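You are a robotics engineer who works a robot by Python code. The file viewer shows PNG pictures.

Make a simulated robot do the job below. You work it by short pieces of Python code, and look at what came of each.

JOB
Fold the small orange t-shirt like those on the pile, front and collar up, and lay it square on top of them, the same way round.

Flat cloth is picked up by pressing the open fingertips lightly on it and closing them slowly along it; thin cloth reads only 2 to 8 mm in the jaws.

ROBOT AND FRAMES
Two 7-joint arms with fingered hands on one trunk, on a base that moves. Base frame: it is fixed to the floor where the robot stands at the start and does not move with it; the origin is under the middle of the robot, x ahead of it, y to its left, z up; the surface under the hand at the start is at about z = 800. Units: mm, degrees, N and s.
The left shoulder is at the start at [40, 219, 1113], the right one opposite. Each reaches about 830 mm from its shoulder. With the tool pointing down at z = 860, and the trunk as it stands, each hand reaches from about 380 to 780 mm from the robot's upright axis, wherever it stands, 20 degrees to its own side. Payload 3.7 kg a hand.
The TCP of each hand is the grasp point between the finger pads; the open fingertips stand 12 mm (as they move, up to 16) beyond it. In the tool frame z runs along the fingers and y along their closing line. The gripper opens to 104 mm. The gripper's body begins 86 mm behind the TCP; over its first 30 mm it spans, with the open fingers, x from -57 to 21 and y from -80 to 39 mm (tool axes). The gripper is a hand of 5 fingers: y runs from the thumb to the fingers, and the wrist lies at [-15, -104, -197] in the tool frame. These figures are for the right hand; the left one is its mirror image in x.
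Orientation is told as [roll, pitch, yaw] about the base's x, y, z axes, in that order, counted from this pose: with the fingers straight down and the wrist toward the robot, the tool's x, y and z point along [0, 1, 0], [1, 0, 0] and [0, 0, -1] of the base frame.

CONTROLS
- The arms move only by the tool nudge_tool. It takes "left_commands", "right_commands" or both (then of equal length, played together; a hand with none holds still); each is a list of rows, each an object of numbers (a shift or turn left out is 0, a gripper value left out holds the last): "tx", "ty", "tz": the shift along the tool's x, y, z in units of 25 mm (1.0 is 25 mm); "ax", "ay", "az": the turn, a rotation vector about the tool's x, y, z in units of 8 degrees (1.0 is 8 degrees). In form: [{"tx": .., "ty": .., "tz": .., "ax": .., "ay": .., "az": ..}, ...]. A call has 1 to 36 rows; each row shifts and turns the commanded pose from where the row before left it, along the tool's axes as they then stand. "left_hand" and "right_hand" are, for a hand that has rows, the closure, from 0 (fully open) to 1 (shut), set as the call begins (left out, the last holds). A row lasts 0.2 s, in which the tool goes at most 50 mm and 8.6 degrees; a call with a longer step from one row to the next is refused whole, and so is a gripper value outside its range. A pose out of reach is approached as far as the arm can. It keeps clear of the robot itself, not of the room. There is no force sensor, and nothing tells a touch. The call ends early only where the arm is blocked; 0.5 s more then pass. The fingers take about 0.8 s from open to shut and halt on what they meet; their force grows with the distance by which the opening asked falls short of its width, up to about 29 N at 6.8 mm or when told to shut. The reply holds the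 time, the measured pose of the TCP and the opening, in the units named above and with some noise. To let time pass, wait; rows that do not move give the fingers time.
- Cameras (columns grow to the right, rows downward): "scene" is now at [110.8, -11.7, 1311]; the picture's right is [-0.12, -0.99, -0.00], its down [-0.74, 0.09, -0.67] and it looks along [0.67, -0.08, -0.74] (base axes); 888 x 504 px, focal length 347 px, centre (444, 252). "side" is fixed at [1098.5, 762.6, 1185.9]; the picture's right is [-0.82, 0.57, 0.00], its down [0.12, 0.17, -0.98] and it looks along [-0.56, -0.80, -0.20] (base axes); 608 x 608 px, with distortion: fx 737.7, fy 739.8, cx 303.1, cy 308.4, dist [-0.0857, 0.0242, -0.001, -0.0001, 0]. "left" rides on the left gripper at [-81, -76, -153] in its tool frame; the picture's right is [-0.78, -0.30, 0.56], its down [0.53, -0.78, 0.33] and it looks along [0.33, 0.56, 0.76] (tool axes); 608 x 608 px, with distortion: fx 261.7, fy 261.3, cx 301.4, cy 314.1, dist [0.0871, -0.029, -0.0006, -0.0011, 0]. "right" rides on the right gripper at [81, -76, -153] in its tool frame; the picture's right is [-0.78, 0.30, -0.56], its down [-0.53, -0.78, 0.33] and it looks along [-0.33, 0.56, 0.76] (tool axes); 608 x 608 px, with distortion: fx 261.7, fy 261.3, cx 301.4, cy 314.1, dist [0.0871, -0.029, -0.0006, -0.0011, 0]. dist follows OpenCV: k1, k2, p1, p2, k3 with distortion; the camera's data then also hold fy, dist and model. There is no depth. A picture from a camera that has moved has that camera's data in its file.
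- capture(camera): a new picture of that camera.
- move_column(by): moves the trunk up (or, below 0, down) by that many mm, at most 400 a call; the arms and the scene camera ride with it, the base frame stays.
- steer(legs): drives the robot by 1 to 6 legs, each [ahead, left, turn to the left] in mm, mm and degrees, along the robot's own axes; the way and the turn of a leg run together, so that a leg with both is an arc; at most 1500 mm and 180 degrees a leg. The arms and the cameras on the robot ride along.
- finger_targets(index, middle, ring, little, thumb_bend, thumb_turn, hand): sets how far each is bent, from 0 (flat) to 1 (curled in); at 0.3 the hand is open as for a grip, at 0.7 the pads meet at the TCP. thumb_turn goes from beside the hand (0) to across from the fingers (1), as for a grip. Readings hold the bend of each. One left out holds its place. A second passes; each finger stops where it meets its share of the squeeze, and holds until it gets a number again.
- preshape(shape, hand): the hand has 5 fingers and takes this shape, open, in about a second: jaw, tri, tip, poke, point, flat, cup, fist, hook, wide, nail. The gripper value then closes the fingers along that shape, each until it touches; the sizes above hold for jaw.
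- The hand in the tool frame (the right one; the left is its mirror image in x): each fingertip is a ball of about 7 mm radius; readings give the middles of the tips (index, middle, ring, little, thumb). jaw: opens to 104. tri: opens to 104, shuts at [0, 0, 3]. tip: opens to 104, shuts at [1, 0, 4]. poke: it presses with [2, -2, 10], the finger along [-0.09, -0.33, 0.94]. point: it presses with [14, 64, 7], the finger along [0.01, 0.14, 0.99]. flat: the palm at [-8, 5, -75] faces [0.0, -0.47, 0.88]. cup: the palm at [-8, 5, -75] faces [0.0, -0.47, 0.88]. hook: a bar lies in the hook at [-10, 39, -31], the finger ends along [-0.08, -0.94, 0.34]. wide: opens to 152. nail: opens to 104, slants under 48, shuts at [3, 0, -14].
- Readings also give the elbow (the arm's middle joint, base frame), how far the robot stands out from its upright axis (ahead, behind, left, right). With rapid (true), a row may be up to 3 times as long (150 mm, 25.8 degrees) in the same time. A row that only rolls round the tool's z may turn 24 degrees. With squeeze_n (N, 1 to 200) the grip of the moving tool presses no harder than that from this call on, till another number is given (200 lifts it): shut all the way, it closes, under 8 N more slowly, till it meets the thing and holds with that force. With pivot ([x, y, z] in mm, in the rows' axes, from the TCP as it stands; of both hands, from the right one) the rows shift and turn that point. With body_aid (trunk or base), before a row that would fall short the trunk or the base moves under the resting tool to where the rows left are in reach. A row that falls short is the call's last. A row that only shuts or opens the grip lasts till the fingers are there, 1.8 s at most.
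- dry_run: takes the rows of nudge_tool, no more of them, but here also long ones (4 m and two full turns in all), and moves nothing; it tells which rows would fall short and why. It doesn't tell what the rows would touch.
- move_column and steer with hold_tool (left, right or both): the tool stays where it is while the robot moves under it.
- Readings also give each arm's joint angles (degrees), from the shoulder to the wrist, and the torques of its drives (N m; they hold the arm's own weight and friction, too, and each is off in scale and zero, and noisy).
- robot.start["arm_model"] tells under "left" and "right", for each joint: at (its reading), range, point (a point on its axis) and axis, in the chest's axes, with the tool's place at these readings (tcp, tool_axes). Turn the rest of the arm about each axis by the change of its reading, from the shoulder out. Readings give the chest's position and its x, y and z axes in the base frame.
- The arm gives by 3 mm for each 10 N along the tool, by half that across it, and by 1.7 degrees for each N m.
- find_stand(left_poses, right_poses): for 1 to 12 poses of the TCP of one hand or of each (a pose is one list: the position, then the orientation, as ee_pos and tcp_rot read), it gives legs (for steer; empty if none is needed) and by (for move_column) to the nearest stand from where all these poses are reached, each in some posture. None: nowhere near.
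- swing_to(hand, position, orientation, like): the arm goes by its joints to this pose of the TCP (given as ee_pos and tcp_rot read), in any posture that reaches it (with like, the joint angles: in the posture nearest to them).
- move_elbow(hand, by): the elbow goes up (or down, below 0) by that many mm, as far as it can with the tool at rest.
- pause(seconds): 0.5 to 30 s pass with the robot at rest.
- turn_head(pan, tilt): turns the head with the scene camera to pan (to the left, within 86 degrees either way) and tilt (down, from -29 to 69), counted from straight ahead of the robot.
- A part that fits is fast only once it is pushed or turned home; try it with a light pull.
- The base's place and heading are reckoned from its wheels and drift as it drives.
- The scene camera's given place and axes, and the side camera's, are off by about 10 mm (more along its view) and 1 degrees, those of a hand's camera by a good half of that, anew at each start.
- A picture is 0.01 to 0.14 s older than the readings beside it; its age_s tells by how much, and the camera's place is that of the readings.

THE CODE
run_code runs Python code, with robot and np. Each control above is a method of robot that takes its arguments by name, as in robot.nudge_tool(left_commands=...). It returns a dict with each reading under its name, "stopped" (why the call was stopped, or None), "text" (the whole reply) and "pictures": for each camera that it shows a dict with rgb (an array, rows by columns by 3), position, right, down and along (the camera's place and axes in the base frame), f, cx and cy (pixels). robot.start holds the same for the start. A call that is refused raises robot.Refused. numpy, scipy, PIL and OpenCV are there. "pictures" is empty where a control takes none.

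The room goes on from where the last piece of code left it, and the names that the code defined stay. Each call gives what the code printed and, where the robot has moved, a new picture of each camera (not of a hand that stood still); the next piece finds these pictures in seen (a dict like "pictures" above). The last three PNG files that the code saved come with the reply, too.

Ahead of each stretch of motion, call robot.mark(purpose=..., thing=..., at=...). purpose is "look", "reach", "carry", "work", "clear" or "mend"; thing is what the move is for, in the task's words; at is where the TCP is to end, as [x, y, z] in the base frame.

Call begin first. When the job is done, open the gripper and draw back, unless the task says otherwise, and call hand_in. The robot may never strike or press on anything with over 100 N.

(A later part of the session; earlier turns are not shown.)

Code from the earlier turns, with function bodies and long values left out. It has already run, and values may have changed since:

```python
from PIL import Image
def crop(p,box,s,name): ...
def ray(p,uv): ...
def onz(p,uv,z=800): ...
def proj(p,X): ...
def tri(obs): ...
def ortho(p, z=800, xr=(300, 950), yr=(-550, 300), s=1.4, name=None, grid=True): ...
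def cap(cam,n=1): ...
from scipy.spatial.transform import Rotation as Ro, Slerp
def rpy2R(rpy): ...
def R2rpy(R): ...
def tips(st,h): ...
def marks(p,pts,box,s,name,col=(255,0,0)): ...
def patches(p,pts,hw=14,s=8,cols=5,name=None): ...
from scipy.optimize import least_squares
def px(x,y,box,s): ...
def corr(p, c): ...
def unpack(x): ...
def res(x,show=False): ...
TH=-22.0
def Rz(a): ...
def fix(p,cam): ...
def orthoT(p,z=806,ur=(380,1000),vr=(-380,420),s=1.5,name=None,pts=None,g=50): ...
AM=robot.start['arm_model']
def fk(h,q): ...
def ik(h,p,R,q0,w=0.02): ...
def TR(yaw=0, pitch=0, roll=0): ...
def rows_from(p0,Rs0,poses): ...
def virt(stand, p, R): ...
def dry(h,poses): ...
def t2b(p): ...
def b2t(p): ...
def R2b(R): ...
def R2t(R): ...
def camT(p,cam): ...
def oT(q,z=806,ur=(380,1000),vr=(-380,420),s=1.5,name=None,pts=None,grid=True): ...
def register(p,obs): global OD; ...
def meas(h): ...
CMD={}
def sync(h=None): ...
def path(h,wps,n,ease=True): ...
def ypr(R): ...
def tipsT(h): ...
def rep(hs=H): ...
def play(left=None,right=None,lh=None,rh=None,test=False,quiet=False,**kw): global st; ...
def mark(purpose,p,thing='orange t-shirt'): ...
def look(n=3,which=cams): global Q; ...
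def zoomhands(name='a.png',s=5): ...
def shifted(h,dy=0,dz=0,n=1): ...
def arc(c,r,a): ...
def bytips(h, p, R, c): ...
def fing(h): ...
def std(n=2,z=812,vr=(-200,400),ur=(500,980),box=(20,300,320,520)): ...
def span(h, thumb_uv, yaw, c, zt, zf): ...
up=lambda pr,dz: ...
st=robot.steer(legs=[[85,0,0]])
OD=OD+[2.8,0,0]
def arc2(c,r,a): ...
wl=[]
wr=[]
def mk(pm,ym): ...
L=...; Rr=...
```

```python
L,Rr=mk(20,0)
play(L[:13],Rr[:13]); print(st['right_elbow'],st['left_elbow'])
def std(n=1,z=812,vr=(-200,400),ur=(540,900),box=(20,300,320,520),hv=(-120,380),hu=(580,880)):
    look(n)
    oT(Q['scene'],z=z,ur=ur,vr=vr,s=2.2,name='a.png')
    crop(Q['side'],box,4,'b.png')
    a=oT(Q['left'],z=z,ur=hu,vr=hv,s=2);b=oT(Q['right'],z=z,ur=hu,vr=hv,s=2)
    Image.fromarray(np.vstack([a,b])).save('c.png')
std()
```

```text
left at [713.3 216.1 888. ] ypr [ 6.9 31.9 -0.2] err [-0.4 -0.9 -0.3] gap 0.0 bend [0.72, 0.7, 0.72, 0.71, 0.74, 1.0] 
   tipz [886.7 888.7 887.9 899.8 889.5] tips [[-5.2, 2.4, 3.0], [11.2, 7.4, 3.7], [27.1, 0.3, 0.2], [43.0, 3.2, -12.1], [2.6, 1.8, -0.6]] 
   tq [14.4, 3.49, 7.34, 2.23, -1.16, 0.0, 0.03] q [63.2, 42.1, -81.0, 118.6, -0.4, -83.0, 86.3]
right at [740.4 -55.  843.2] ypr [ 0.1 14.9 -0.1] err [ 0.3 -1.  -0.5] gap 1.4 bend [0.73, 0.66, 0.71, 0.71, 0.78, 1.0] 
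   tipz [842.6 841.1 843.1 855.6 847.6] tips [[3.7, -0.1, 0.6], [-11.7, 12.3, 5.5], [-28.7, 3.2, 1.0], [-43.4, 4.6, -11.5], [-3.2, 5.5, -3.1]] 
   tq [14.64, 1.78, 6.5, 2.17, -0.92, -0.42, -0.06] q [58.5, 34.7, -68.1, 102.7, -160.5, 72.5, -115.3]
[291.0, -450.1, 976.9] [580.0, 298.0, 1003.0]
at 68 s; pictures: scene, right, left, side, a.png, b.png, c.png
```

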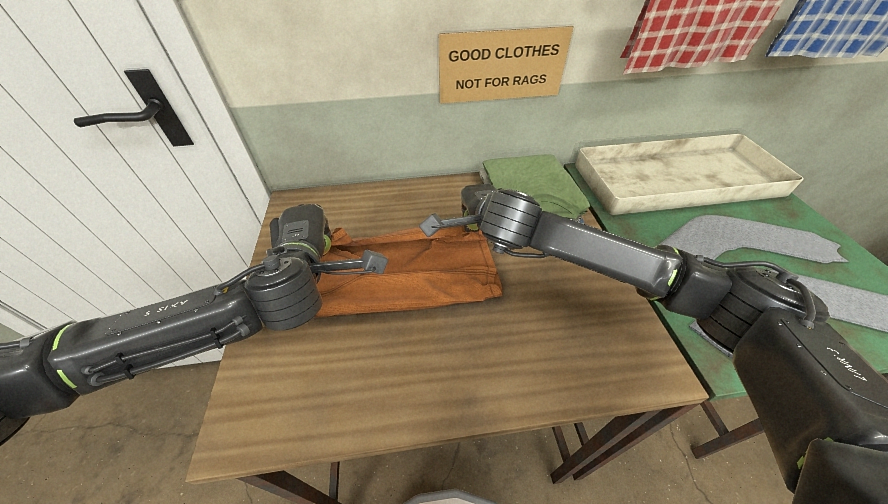

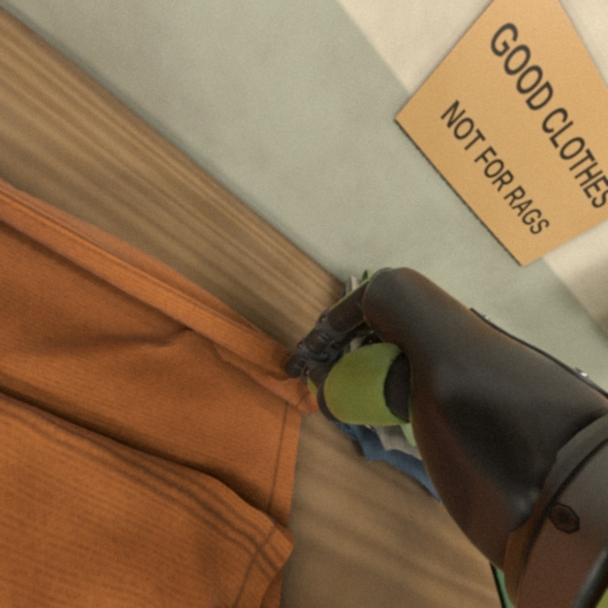

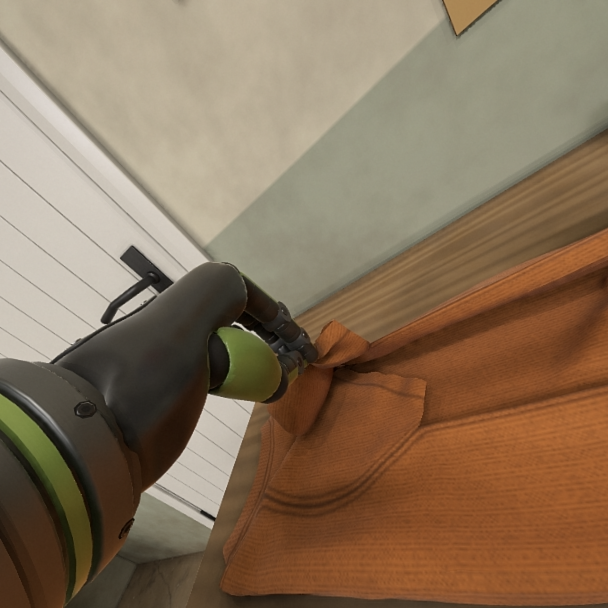

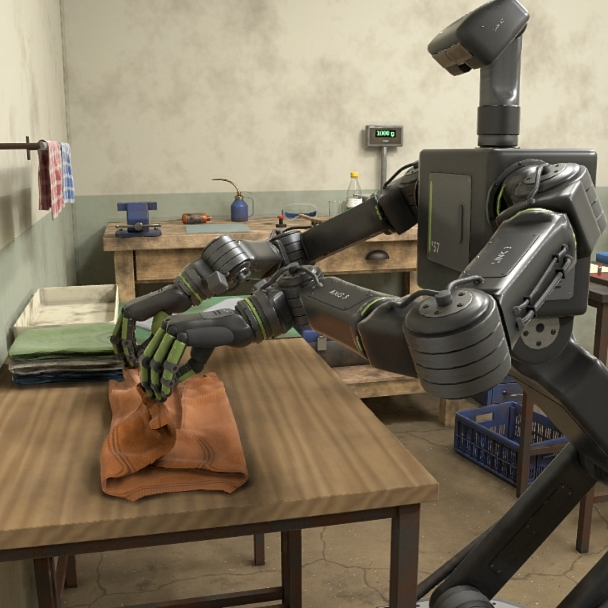

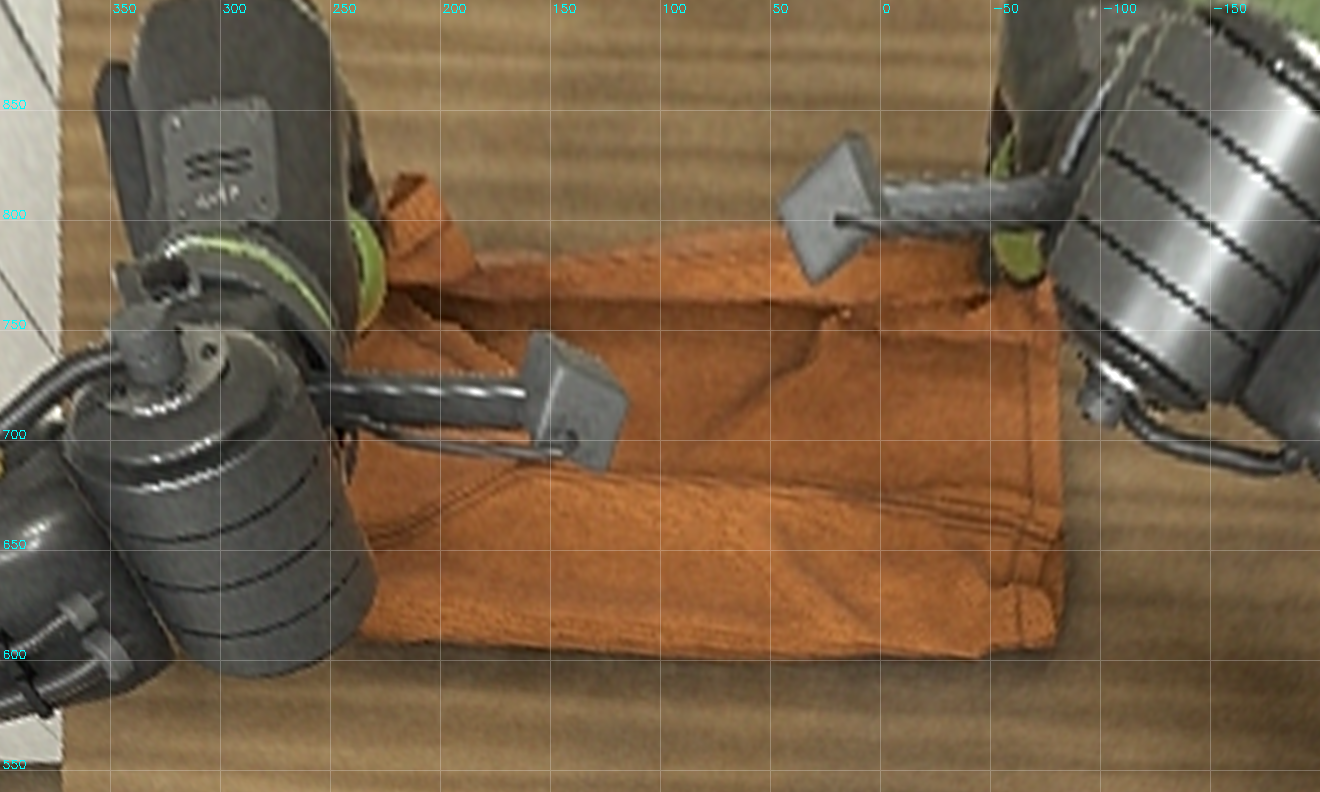

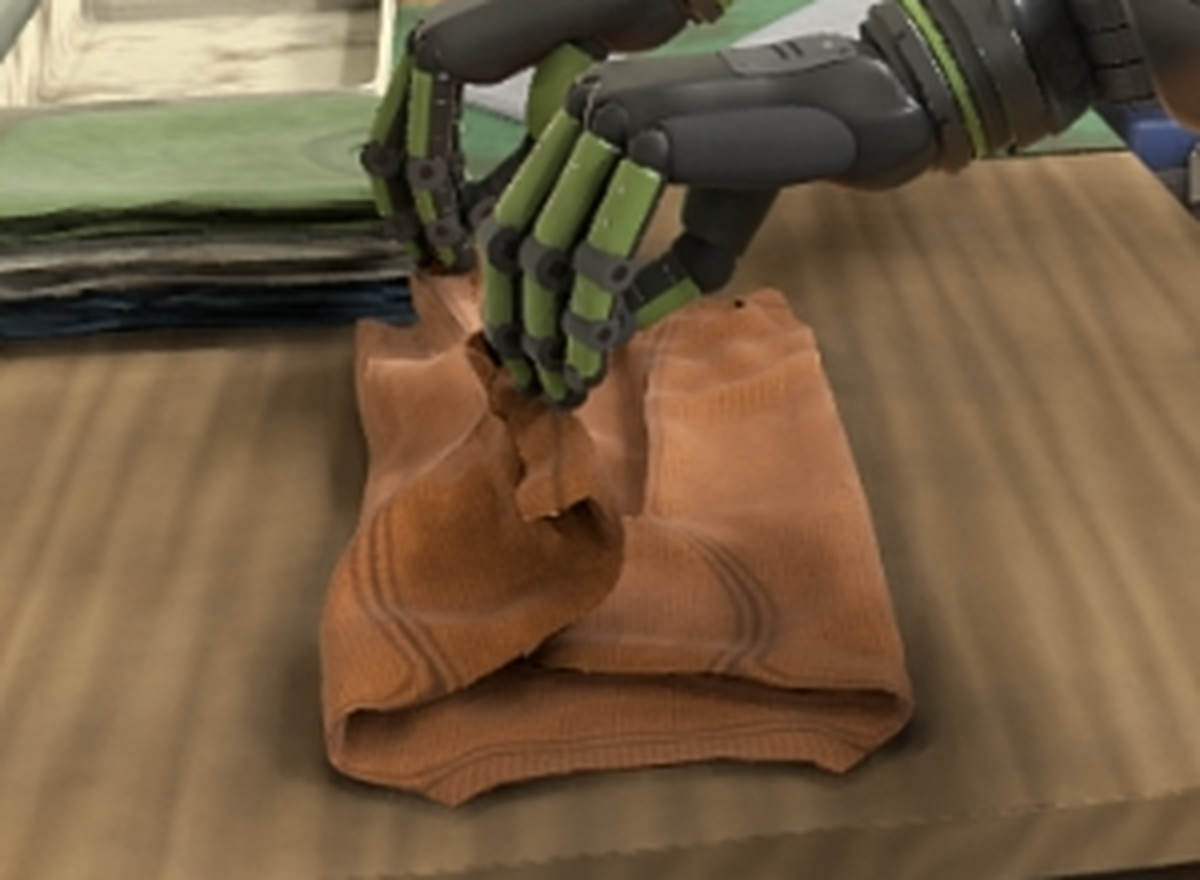

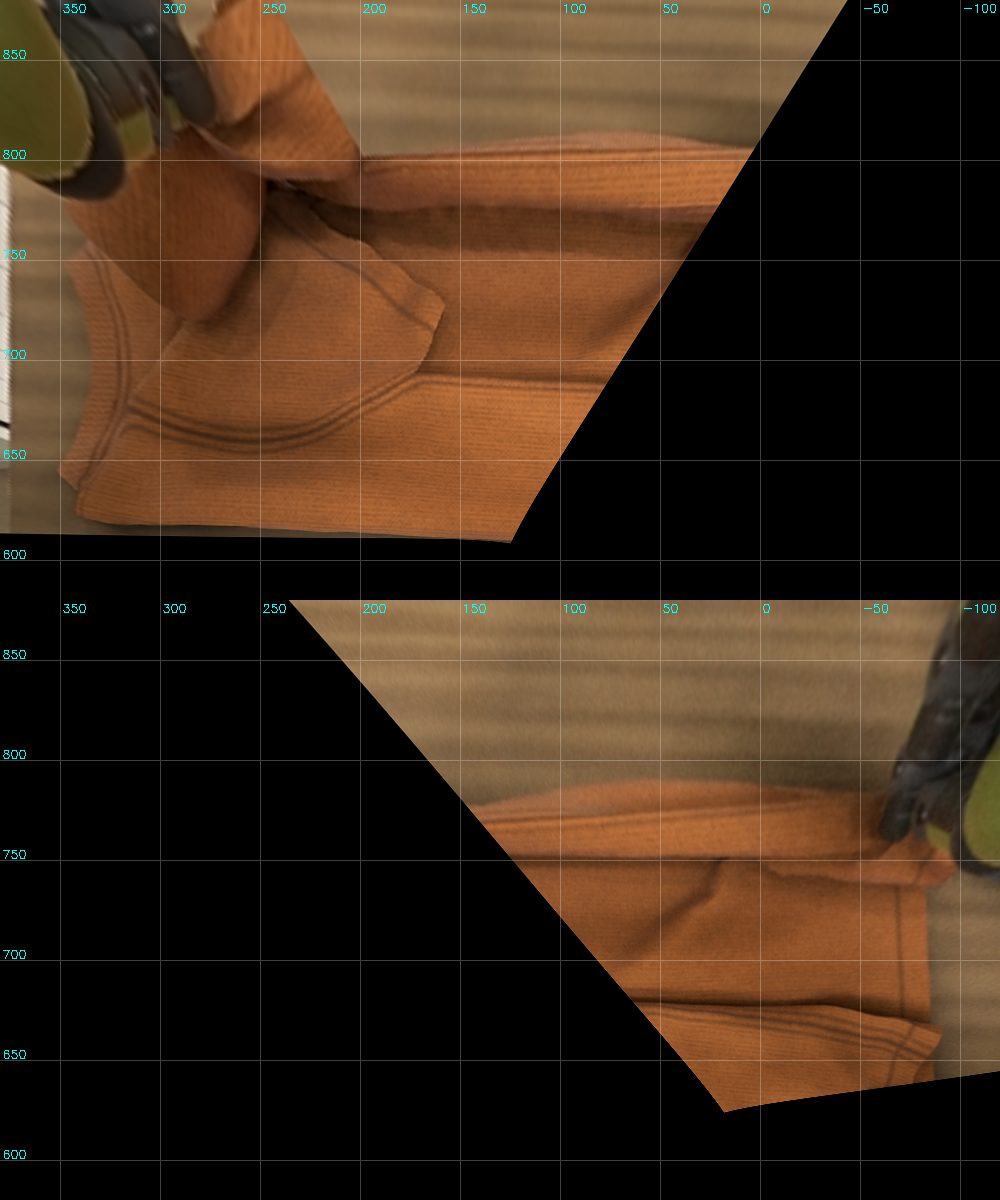

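```python
def sidepts(pts,z,box=(20,300),s=4):
    for x,y in pts: print((x,y),onz(Q['side'],(box[0]+x/s-.4,box[1]+y/s-.4),z).round(0))
sidepts([(325,730),(322,620),(365,480),(357,400),(357,335)],820)
sidepts([(913,700),(893,600),(865,470),(820,360)],812)
```

```text
(325, 730) [782. 318. 820.]
(322, 620) [785. 239. 820.]
(365, 480) [774. 119. 820.]
(357, 400) [779.  32. 820.]
(357, 335) [781. -48. 820.]
(913, 700) [615. 320. 812.]
(893, 600) [609. 245. 812.]
(865, 470) [601. 129. 812.]
(820, 360) [601.   3. 812.]
at 68 s; pictures: none, as the robot has not moved
```

```python
L=path('left',[((693,215,868),TR(11,37)),((676,214,842),TR(14,42))],7); Rr=path('right',[((728,-54,835),TR(0,18)),((718,-54,824),TR(0,20))],7)
if play(L,Rr,test=True): play(L,Rr)
print(st['right_elbow'],st['left_elbow'])
std()
```

```text
every row is in reach
left at [675.7 213.6 841.2] ypr [13.6 42.1  0.1] err [-0.3 -0.4 -0.8] gap 0.0 bend [0.72, 0.7, 0.72, 0.71, 0.79, 1.0] 
   tipz [839.  842.7 841.3 852.4 847.9] tips [[-6.3, -0.9, 2.2], [12.6, 7.0, 4.3], [27.1, 0.3, 0.2], [43.0, 3.2, -12.1], [2.2, 7.2, -2.5]] 
   tq [13.37, 3.38, 6.66, 2.94, -1.07, -0.01, 0.03] q [53.4, 37.1, -89.2, 118.1, -24.5, -95.8, 96.0]
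right at [718.3 -54.7 823.6] ypr [-0. 20. -0.] err [ 0.3 -0.7 -0.4] gap 1.4 bend [0.73, 0.65, 0.71, 0.71, 0.78, 1.0] 
   tipz [823.  822.6 823.8 836.  828.4] tips [[3.7, -0.1, 0.6], [-11.7, 12.3, 5.5], [-28.7, 3.2, 1.0], [-43.4, 4.6, -11.5], [-3.2, 5.5, -3.1]] 
   tq [13.69, 1.38, 6.27, 0.6, -1.07, 0.12, -0.11] q [85.7, 36.8, -111.4, 108.4, -164.0, 65.3, -79.5]
[314.0, -469.9, 1085.0] [562.0, 280.1, 955.2]
at 75 s; pictures: scene, right, left, side, a.png, b.png, c.png
```

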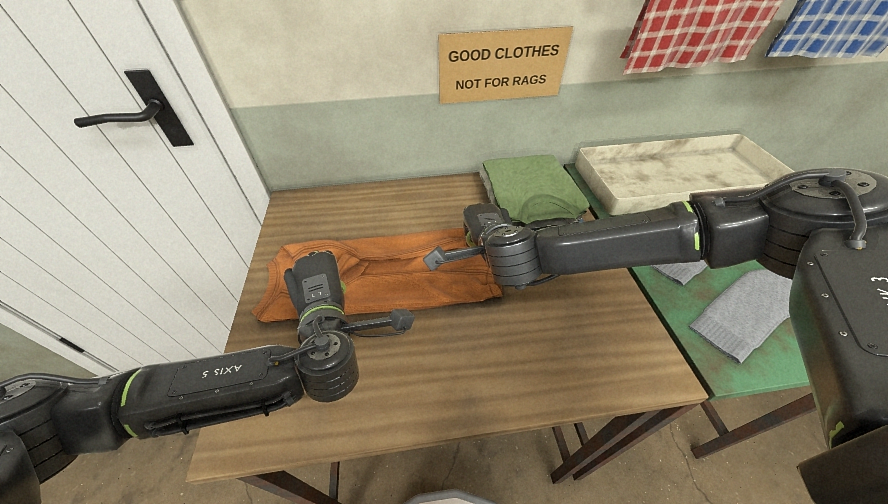

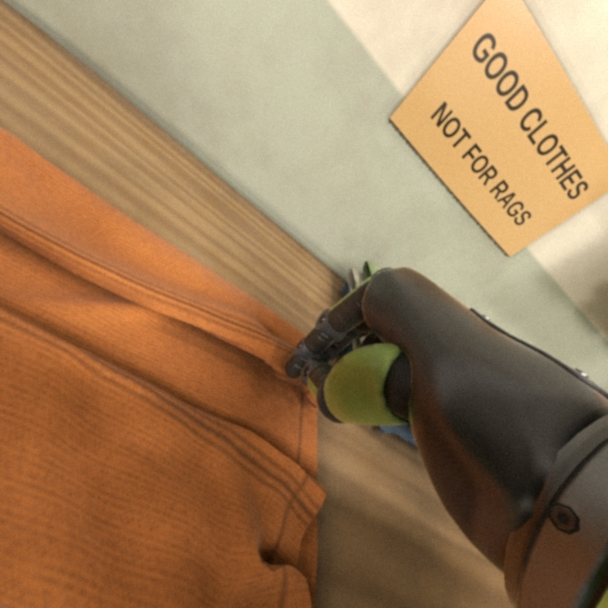

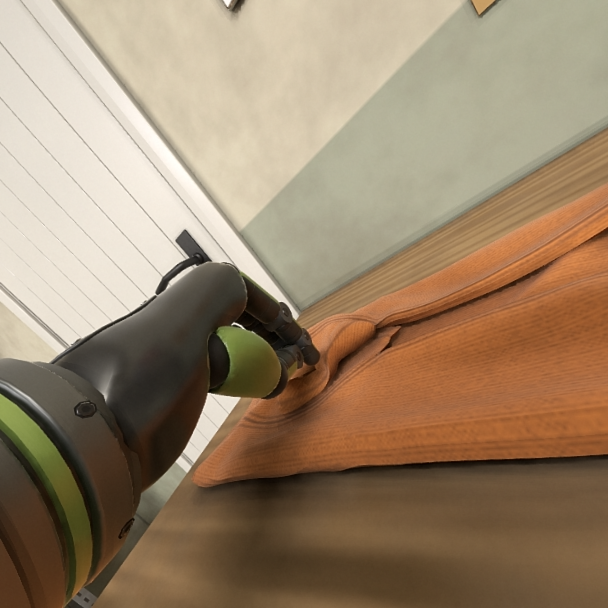

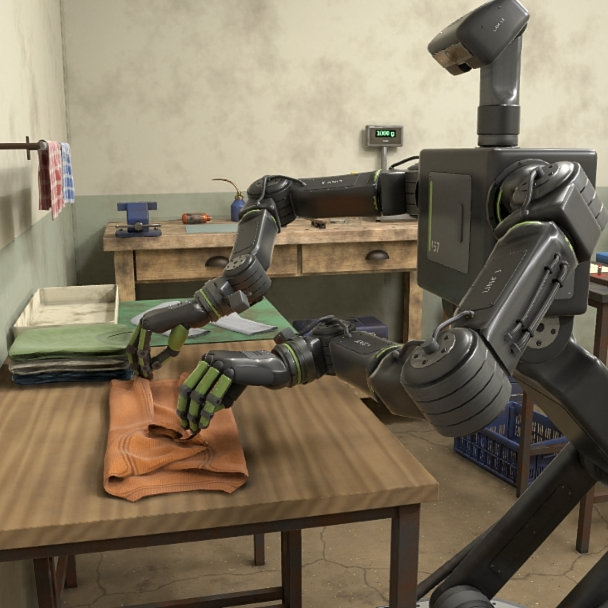

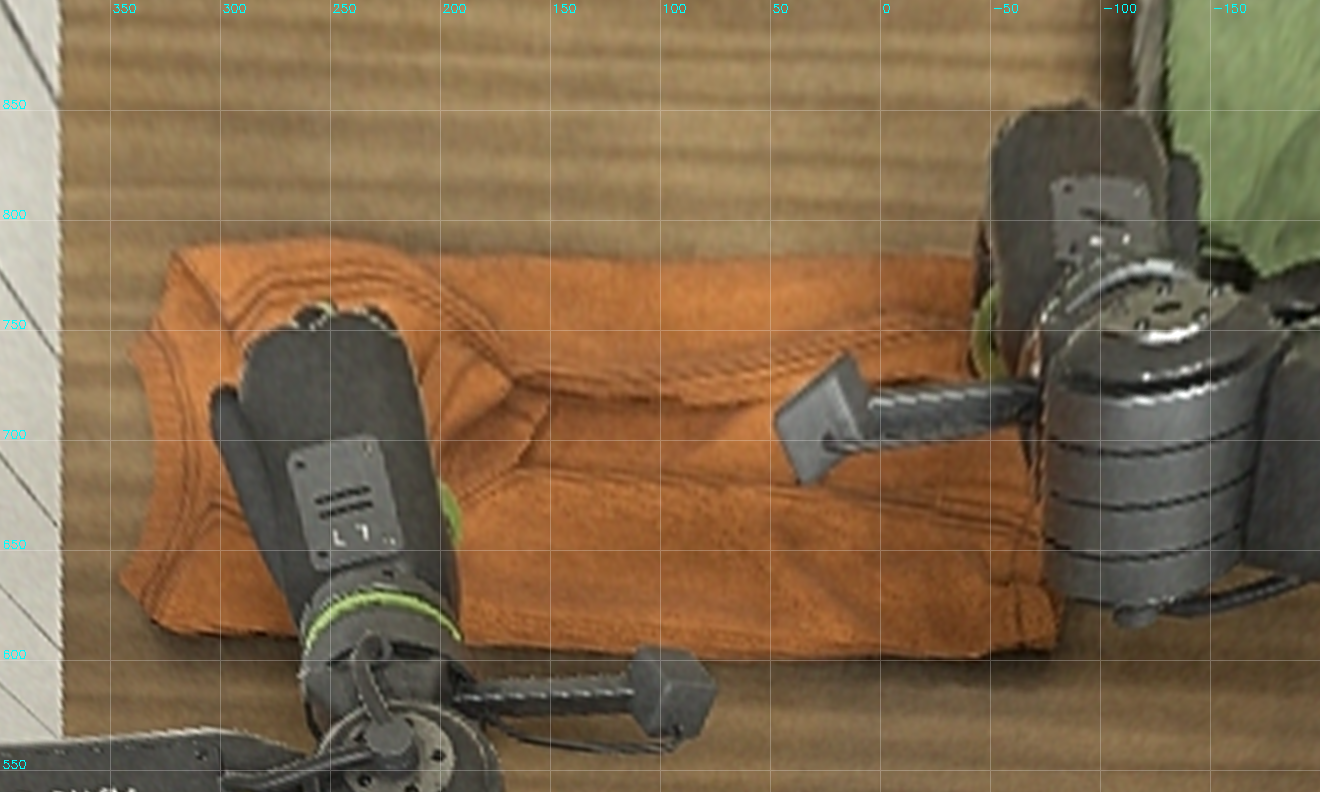

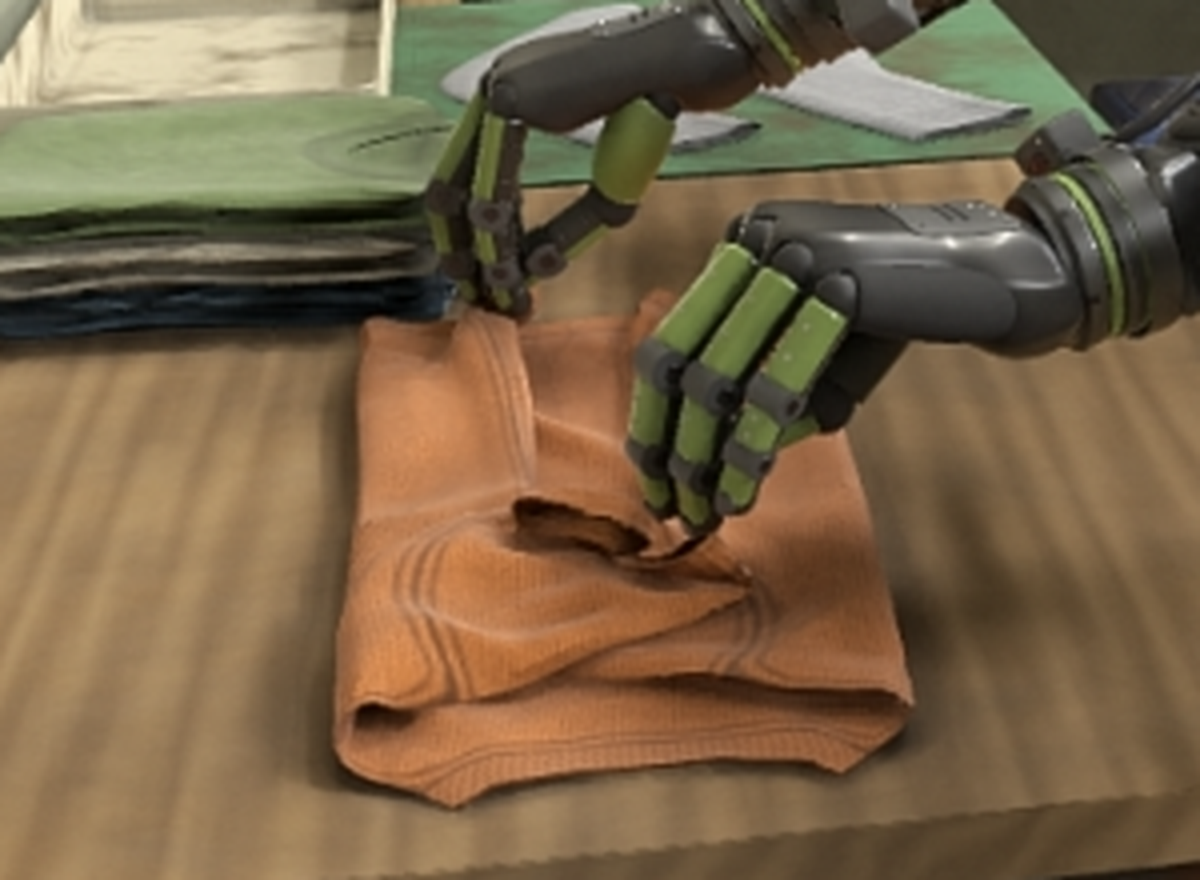

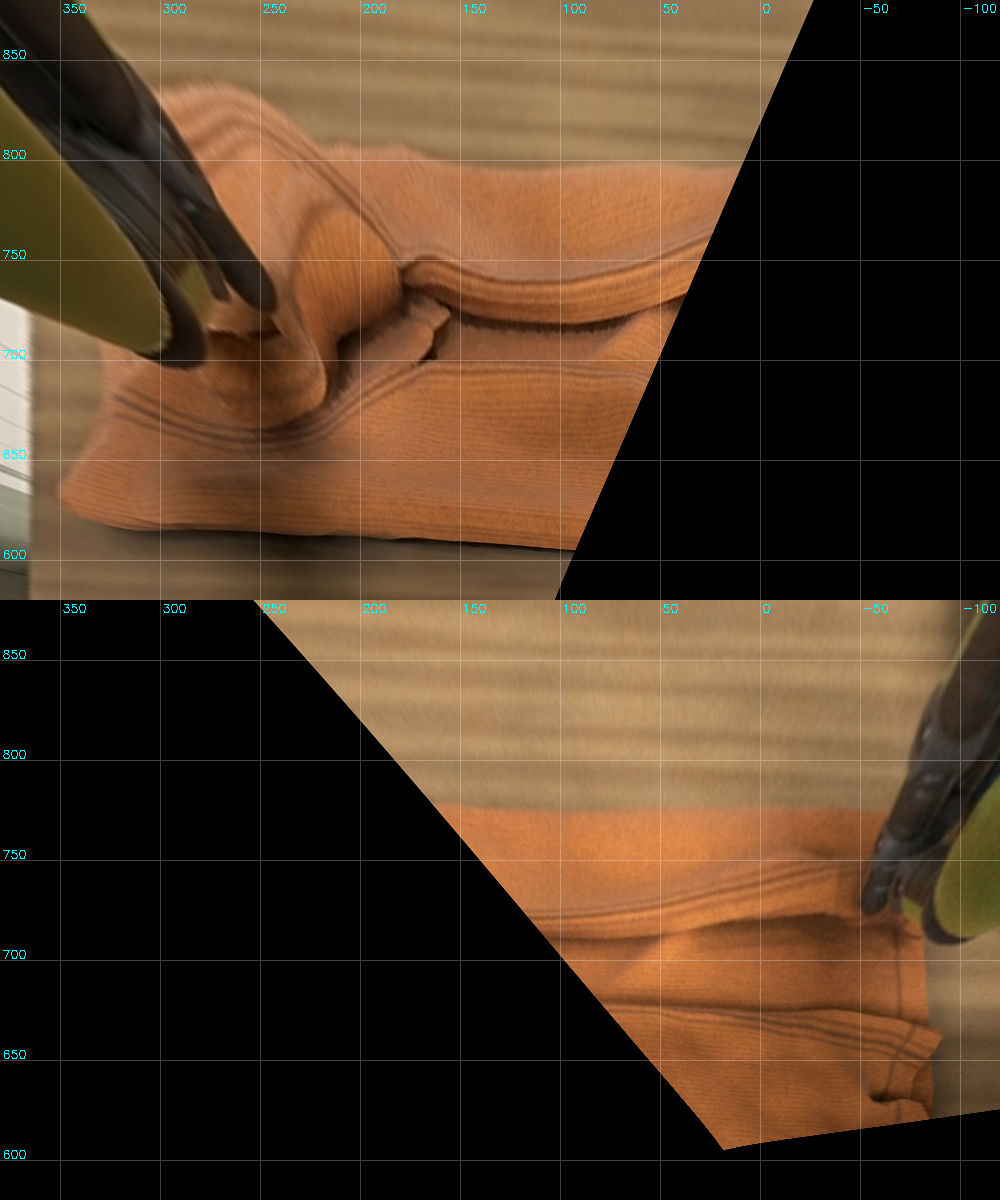

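```python
play(path('left',[((670,213,838),TR(14,35))],3),path('right',[((709,-54,822),TR(0,13))],3),quiet=True)
mark('clear',(610,200,870))
L=[CMD['left']]+path('left',[((662,212,834),TR(14,22)),((648,208,830),TR(14,8)),((627,203,829),TR(12,0)),((612,200,872),TR(8,0))],11)
Rr=[CMD['right']]+path('right',[((700,-54,820),TR(0,8)),((688,-54,818),TR(0,3)),((675,-52,819),TR(0,0)),((660,-50,865),TR(0,0))],11)
if play(L,Rr,test=True): play(L,Rr,lh=0.78,rh=0.78)
std()
```

```text
every row is in reach
left at [611.7 199.5 870.9] ypr [ 8.1 -0.  -0.1] err [-0.3 -0.5 -1.1] gap 23.5 bend [0.61, 0.61, 0.61, 0.61, 0.61, 1.0] 
   tipz [867.  867.9 871.  882.6 867.9] tips [[-5.7, 18.0, 3.9], [11.0, 18.8, 3.0], [28.5, 18.8, -0.1], [41.6, 20.7, -11.8], [-0.4, -18.9, 3.0]] 
   tq [14.16, 3.05, 7.22, 1.55, -0.63, 0.16, -0.03] q [62.0, 39.3, -67.4, 124.4, 36.4, -100.4, 79.1]
right at [659.7 -50.1 864.7] ypr [-0.1  0.1  0.3] err [-0.3 -0.1 -0.3] gap 23.5 bend [0.61, 0.61, 0.61, 0.61, 0.61, 1.0] 
   tipz [859.9 861.  865.1 876.6 861. ] tips [[6.3, 18.0, 4.9], [-10.3, 18.7, 3.7], [-27.2, 18.9, -0.5], [-43.6, 21.3, -12.1], [0.7, -19.6, 3.7]] 
   tq [13.39, 0.19, 6.07, -0.69, -0.84, -0.08, -0.02] q [97.3, 38.2, -108.6, 112.9, -128.8, 67.6, -93.8]
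at 79 s; pictures: scene, right, left, side, a.png, b.png, c.png
```

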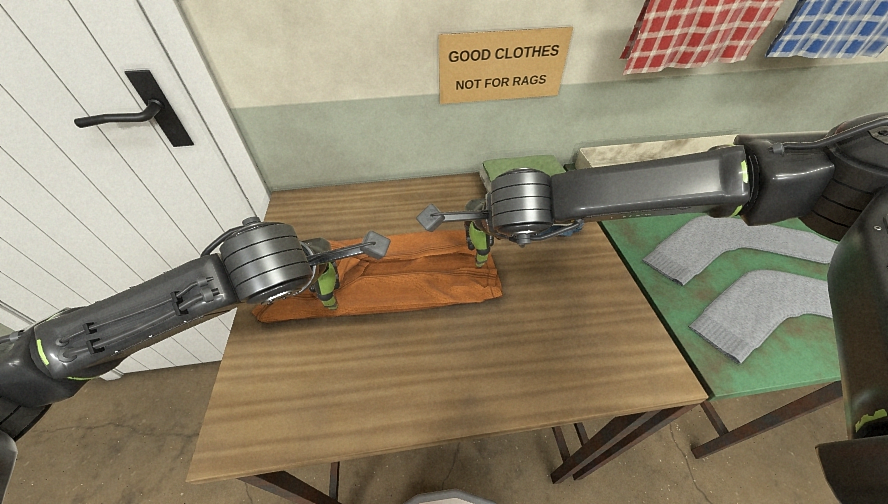

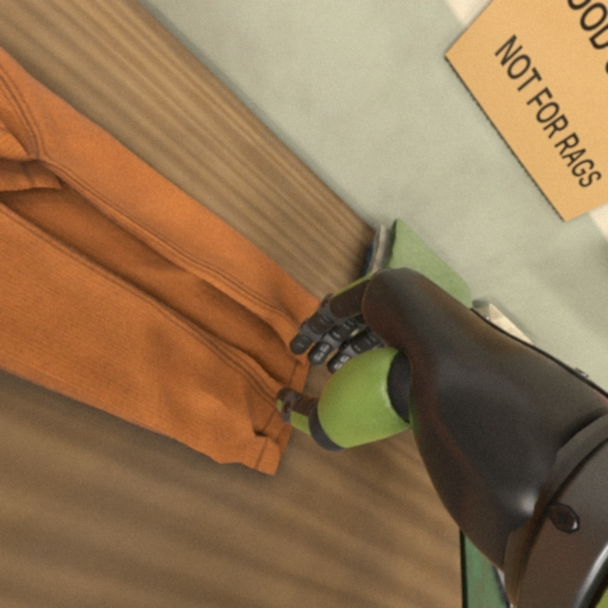

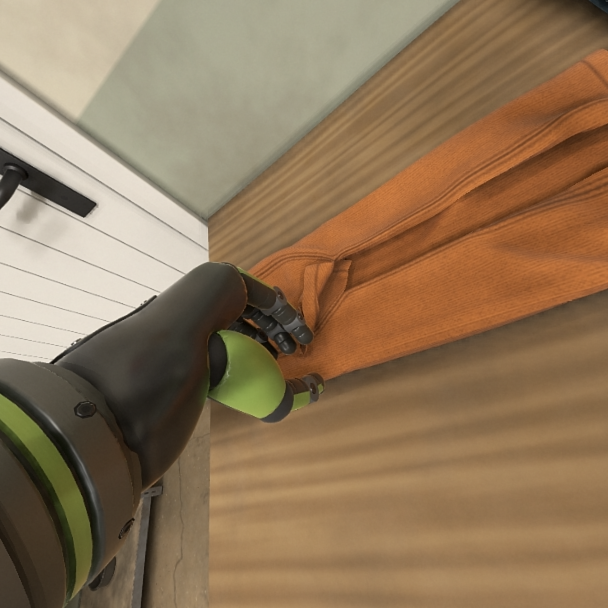

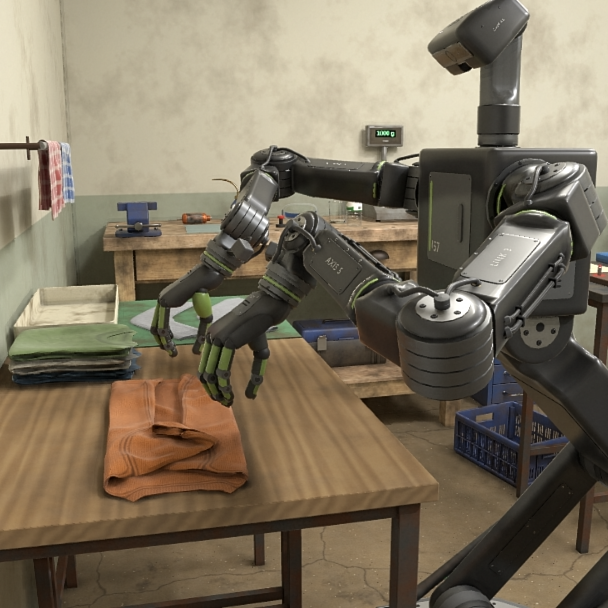

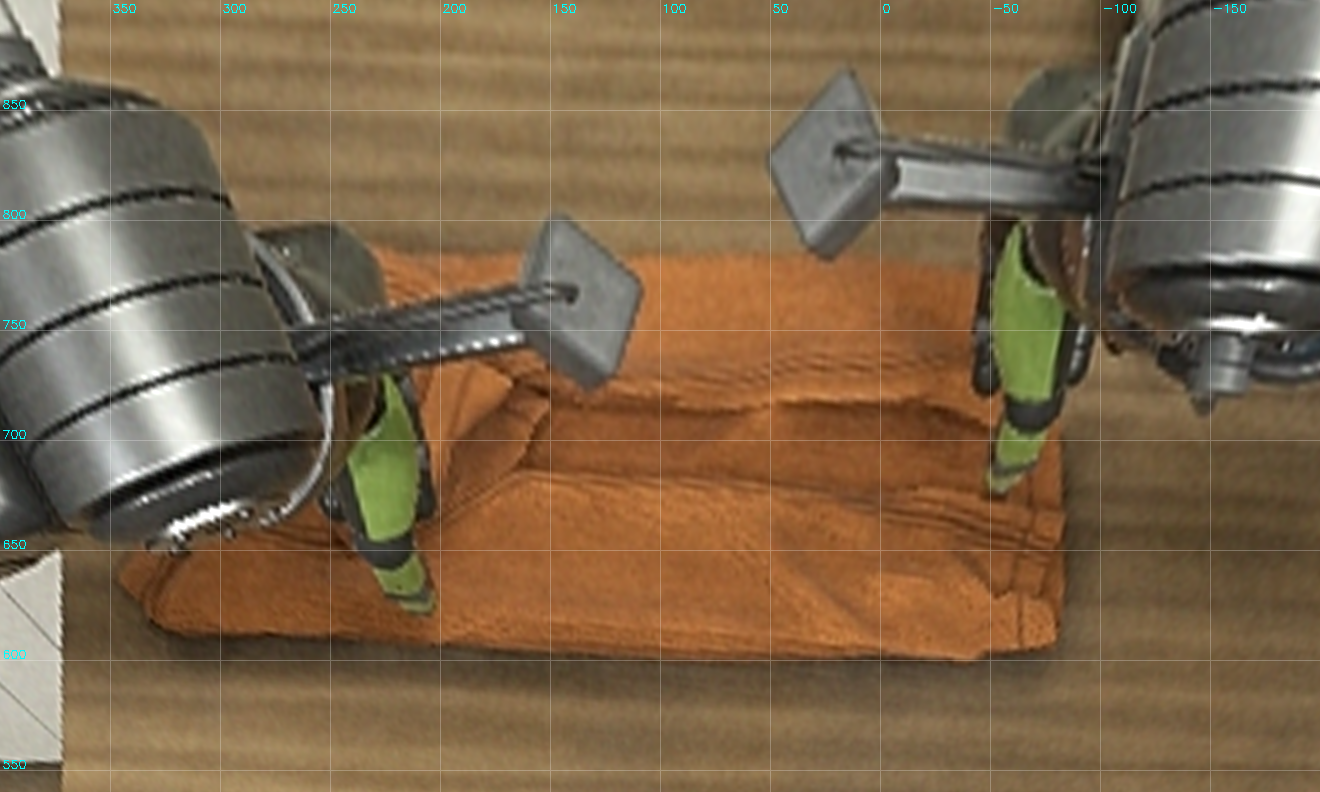

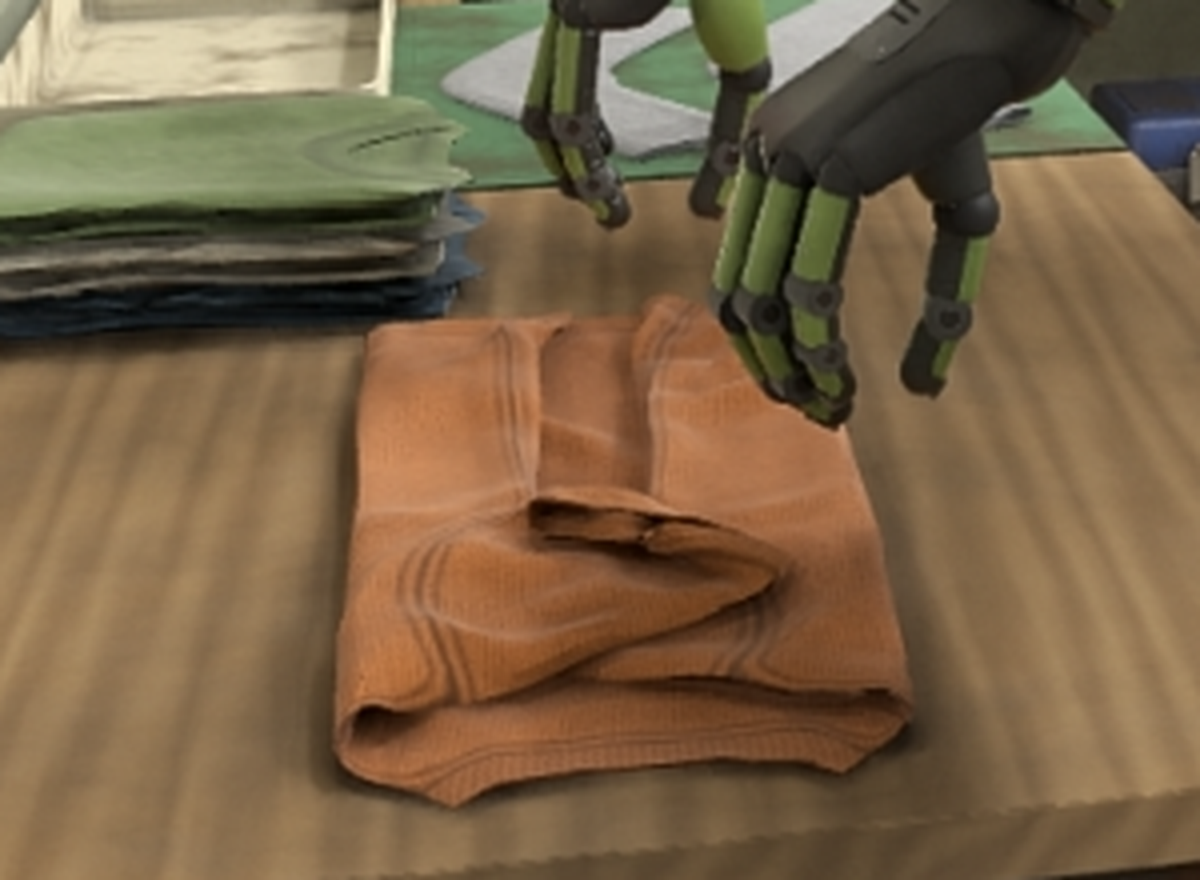

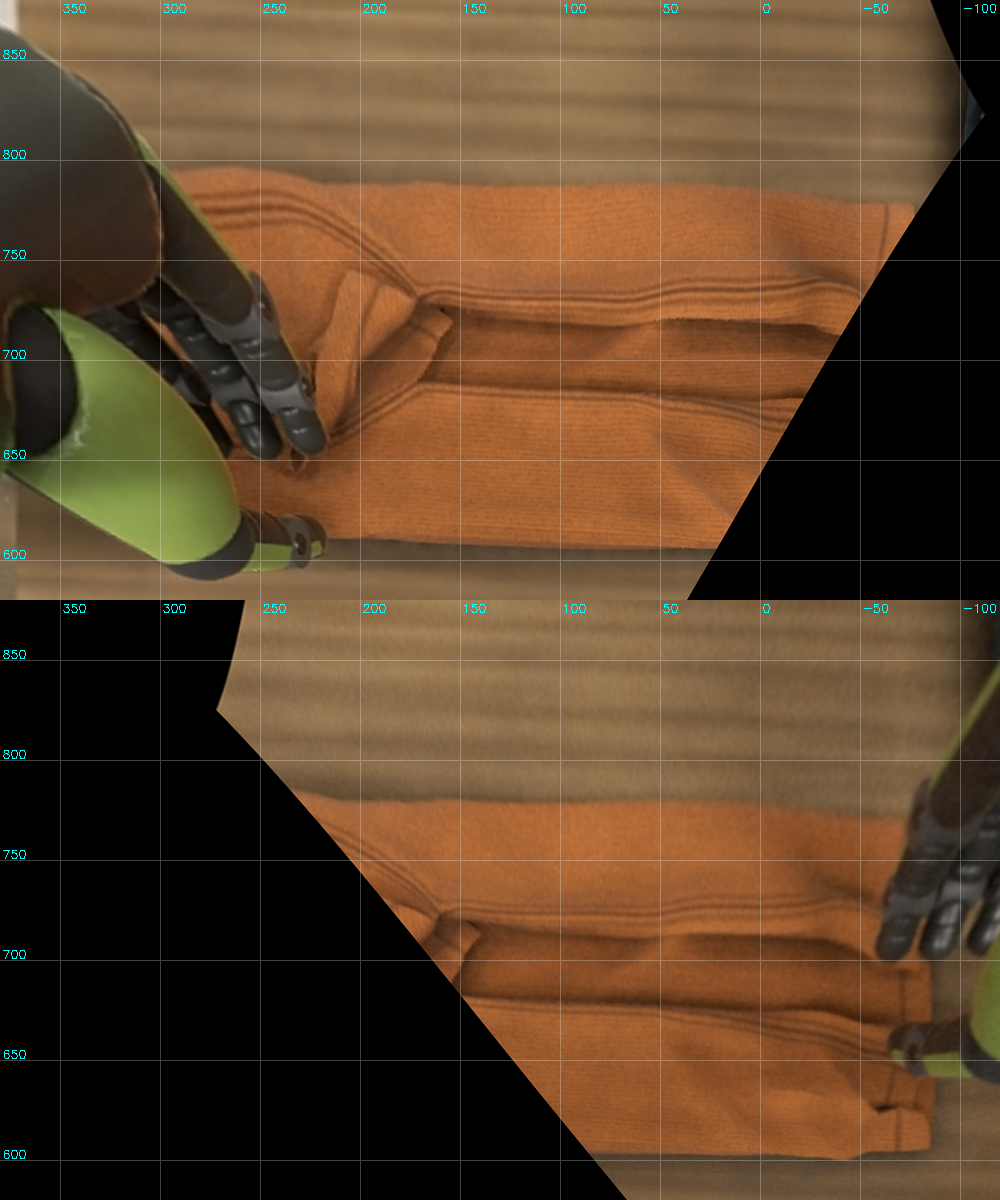

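```python
def stand_now():
    x,y,hd=st['robot x, y, heading']; p=b2t([x,y,0]); return p[0],p[1],hd-TH-OD[2]
print(stand_now())
def dryv(h,sd,poses,n=150):
    r=dry(h,[virt(sd,p,R) for p,R in poses]); print(sd,r['text'].split('\n')[0][:n]); return r
uc=553
seq=[((uc,330,900),TR(-10,0)),((uc,440,880),TR(-55,25)),((uc,470,815),TR(-90,55)),((uc,388,806),TR(-90,55)),((uc,345,900),TR(-90,35)),((uc,237,948),TR(-90,0)),((uc,150,900),TR(-90,-28)),((uc,117,840),TR(-90,-42)),((uc,30,850),TR(-90,-42))]
for sd in (stand_now(),(120,150,0),(120,200,0),(60,200,0),(160,150,0)):
    dryv('left',tuple(np.round(sd,1)),seq,260)
```

```text
(np.float64(154.57620270423735), np.float64(73.38930648927536), np.float64(-0.8293896566303285))
(np.float64(154.6), np.float64(73.4), np.float64(-0.8)) left hand would fall short: row 3, 9 (row 3: joint 6 at its end (1 is at the shoulder); short by 4.0 mm and 3.0 degrees; the last pose is in reach with the trunk moved by -300.0 mm; with body_aid the robot looks for a place from which the rows are in reach)
(np.int64(120), np.int64(150), np.int64(0)) left hand would fall short: row 8, 9 (row 8: the arm would meet the other arm; short by 26.0 mm and 5.0 degrees; no clear posture reaches the last pose from here; it does with the base 100.0 mm ahead and 0.0 to the left and the trunk moved by -300.0; with body
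(np.int64(120), np.int64(200), np.int64(0)) left hand would fall short: row 8, 9 (row 8: the arm would meet the other arm; short by 70.0 mm and 14.0 degrees; no clear posture reaches the last pose from here; it does with the base 71.0 mm ahead and -71.0 to the left and the trunk moved by -300.0; with bo
(np.int64(60), np.int64(200), np.int64(0)) left hand would fall short: row 8, 9 (row 8: the arm would meet the other arm; short by 19.0 mm and 4.0 degrees; no clear posture reaches the last pose from here; it does with the base 0.0 mm ahead and -200.0 to the left; with body_aid the robot looks for a pl
(np.int64(160), np.int64(150), np.int64(0)) left hand would fall short: row 8, 9 (row 8: the arm would meet the other arm; short by 29.0 mm and 6.0 degrees; no clear posture reaches the last pose from here; it does with the base 100.0 mm ahead and 0.0 to the left; it does with the tool turned by [-8.0,
at 79 s; pictures: scene, side
```

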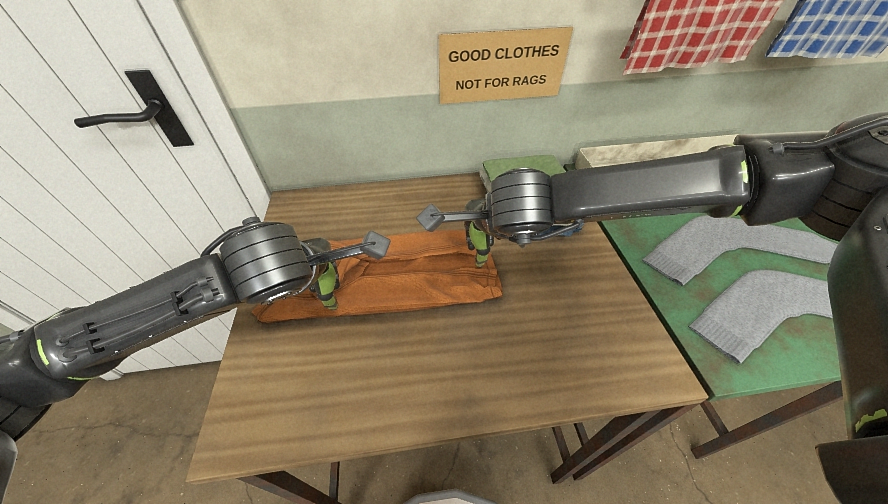

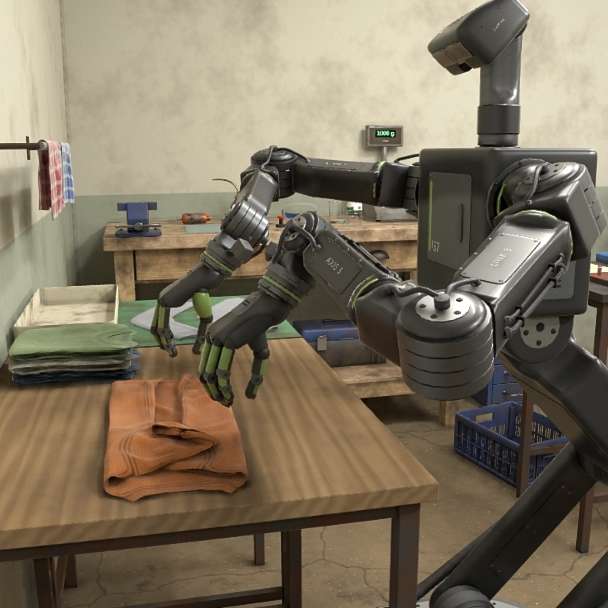

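```python
def chest(sd,dz=0):
    return np.array([sd[0],sd[1],1112.2+dz]),Rz(sd[2])
def best(h,sd,p,R,q0,dz=0):
    c0,M=chest(sd,dz); pc=M.T@(np.array(p,float)-c0); Rc=M.T@R
    rg=np.array(AM[h]['range']); mid=rg.mean(1); hw=(rg[:,1]-rg[:,0])/2
    def f(q):
        a,b,_=fk(h,q); m=np.minimum(q-rg[:,0],rg[:,1]-q)
        return np.r_[a-pc,Ro.from_matrix(b@Rc.T).as_rotvec()*200,0.05*np.maximum(0,25-m),0.003*(q-q0)]
    s=least_squares(f,q0,max_nfev=80); q=s.x
    pts=fk(h,q)[2]@M.T+c0
    return q,np.minimum(q-rg[:,0],rg[:,1]-q).min(),np.linalg.norm(s.fun[:6]),pts[3],pts[5]
def scan(h,sd,seq,dz=0,q=None):
    q=np.array(st[h+'_joint angles']) if q is None else q
    for p,R in seq:
        q,m,e,el,wr=best(h,sd,p,R,q,dz); print(np.round(p),ypr(R).round(),'q',q.round(),'margin %.0f err %.1f'%(m,e),'elbow',el.round(),'w',wr.round())
    return q
for sd in ((154.6,73.4,-0.8),(130,140,0)):
    print(sd); scan('left',sd,seq)
print('right slide'); scan('right',(154.6,73.4,-0.8),[((690,-40,815),TR(0)),((620,20,815),TR(0)),((553,83,815),TR(0))]);
```

```text
(154.6, 73.4, -0.8)
[553 330 900] [-10.  -0.   0.] q [ 61.  78. -62. 136.  57. -69.  52.] margin 8 err 0.0 elbow [ 278.  598. 1080.] w [ 453.  363. 1097.]
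[553 440 880] [-55.  25.  -0.] q [ 34.  97. -58. 102. -14.  42.  83.] margin 42 err 0.0 elbow [ 197.  609. 1136.] w [ 463.  594. 1015.]
[553 470 815] [-90.  55.  -0.] q [ 52.  50. -84.  18.  -2. 123.  56.] margin -8 err 0.2 elbow [373. 521. 981.] w [568. 691. 843.]
[553 388 806] [-90.  55.  -0.] q [ 50.  60. -85.  53.  -0.  98.  54.] margin 17 err 0.0 elbow [ 334.  557. 1003.] w [568. 609. 834.]
[553 345 900] [-90.  35.   0.] q [ 66.  76. -81.  89. -20.  72.  80.] margin 43 err 0.0 elbow [ 289.  594. 1077.] w [ 568.  544. 1002.]
[553 237 948] [-90.  -0.   0.] q [ 91.  61. -86. 112. -63.  66. 138.] margin 32 err 0.0 elbow [ 371.  557. 1118.] w [ 568.  341. 1145.]
[553 150 900] [-90. -28.   0.] q [ 122.   20. -128.  106.  -61.   52.  157.] margin 15 err 0.0 elbow [ 461.  385. 1261.] w [ 568.  150. 1123.]
[553 117 840] [-90. -42.   0.] q [ 115.    1. -132.   95.  -63.   55.  165.] margin 7 err 0.0 elbow [ 488.  281. 1236.] w [ 568.   63. 1056.]
[553  30 850] [-90. -42.   0.] q [ 111.  -10. -126.   81.  -59.   63.  166.] margin 6 err 0.0 elbow [ 487.  216. 1214.] w [ 568.  -24. 1066.]
(130, 140, 0)
[553 330 900] [-10.  -0.   0.] q [ 62.  59. -61. 132.  51. -82.  57.] margin 12 err 0.0 elbow [ 330.  622. 1036.] w [ 453.  363. 1097.]
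[553 440 880] [-55.  25.  -0.] q [-31. 111.  -4. 108.  20.  31.  59.] margin 35 err 0.0 elbow [ 244.  656. 1199.] w [ 463.  594. 1015.]
[553 470 815] [-90.  55.  -0.] q [-102.  136.   21.   41.   47.  112.   38.] margin -36 err 0.1 elbow [ 393.  575. 1047.] w [568. 691. 843.]
[553 388 806] [-90.  55.  -0.] q [-94. 139.  19.  60.  47.  98.  30.] margin -28 err 0.1 elbow [ 410.  562. 1076.] w [568. 609. 834.]
[553 345 900] [-90.  35.   0.] q [-60. 131.  18.  92.  27.  64.  47.] margin 6 err 0.0 elbow [ 362.  594. 1204.] w [ 568.  544. 1002.]
[553 237 948] [-90.  -0.   0.] q [-54. 142.  48. 105. -32.  41. 121.] margin 5 err 0.0 elbow [ 385.  545. 1253.] w [ 568.  341. 1145.]
[553 150 900] [-90. -28.   0.] q [-64. 171.  57.  92. -58.  55. 157.] margin -24 err 0.0 elbow [ 456.  392. 1244.] w [ 568.  150. 1123.]
[553 117 840] [-90. -42.   0.] q [-74. 187.  57.  77. -65.  66. 163.] margin -40 err 0.1 elbow [ 472.  306. 1190.] w [ 568.   63. 1056.]
[553  30 850] [-90. -42.   0.] q [-78. 202.  59.  56. -61.  73. 159.] margin -55 err 0.1 elbow [ 452.  227. 1164.] w [ 568.  -24. 1066.]
right slide
[690 -40 815] [ 0. -0.  0.] q [  91.   32. -110.  101. -133.   62.  -95.] margin 31 err 0.0 elbow [ 465. -304. 1111.] w [ 586.  -55. 1012.]
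[620  20 815] [ 0. -0.  0.] q [  90.   26. -109.  112. -137.   74.  -81.] margin 27 err 0.0 elbow [ 481. -271. 1105.] w [ 516.    5. 1012.]
[553  83 815] [ 0. -0.  0.] q [  87.   14. -108.  118. -137.   86.  -69.] margin 26 err 0.0 elbow [ 500. -209. 1093.] w [ 449.   68. 1012.]
at 79 s; pictures: none, as the robot has not moved
```

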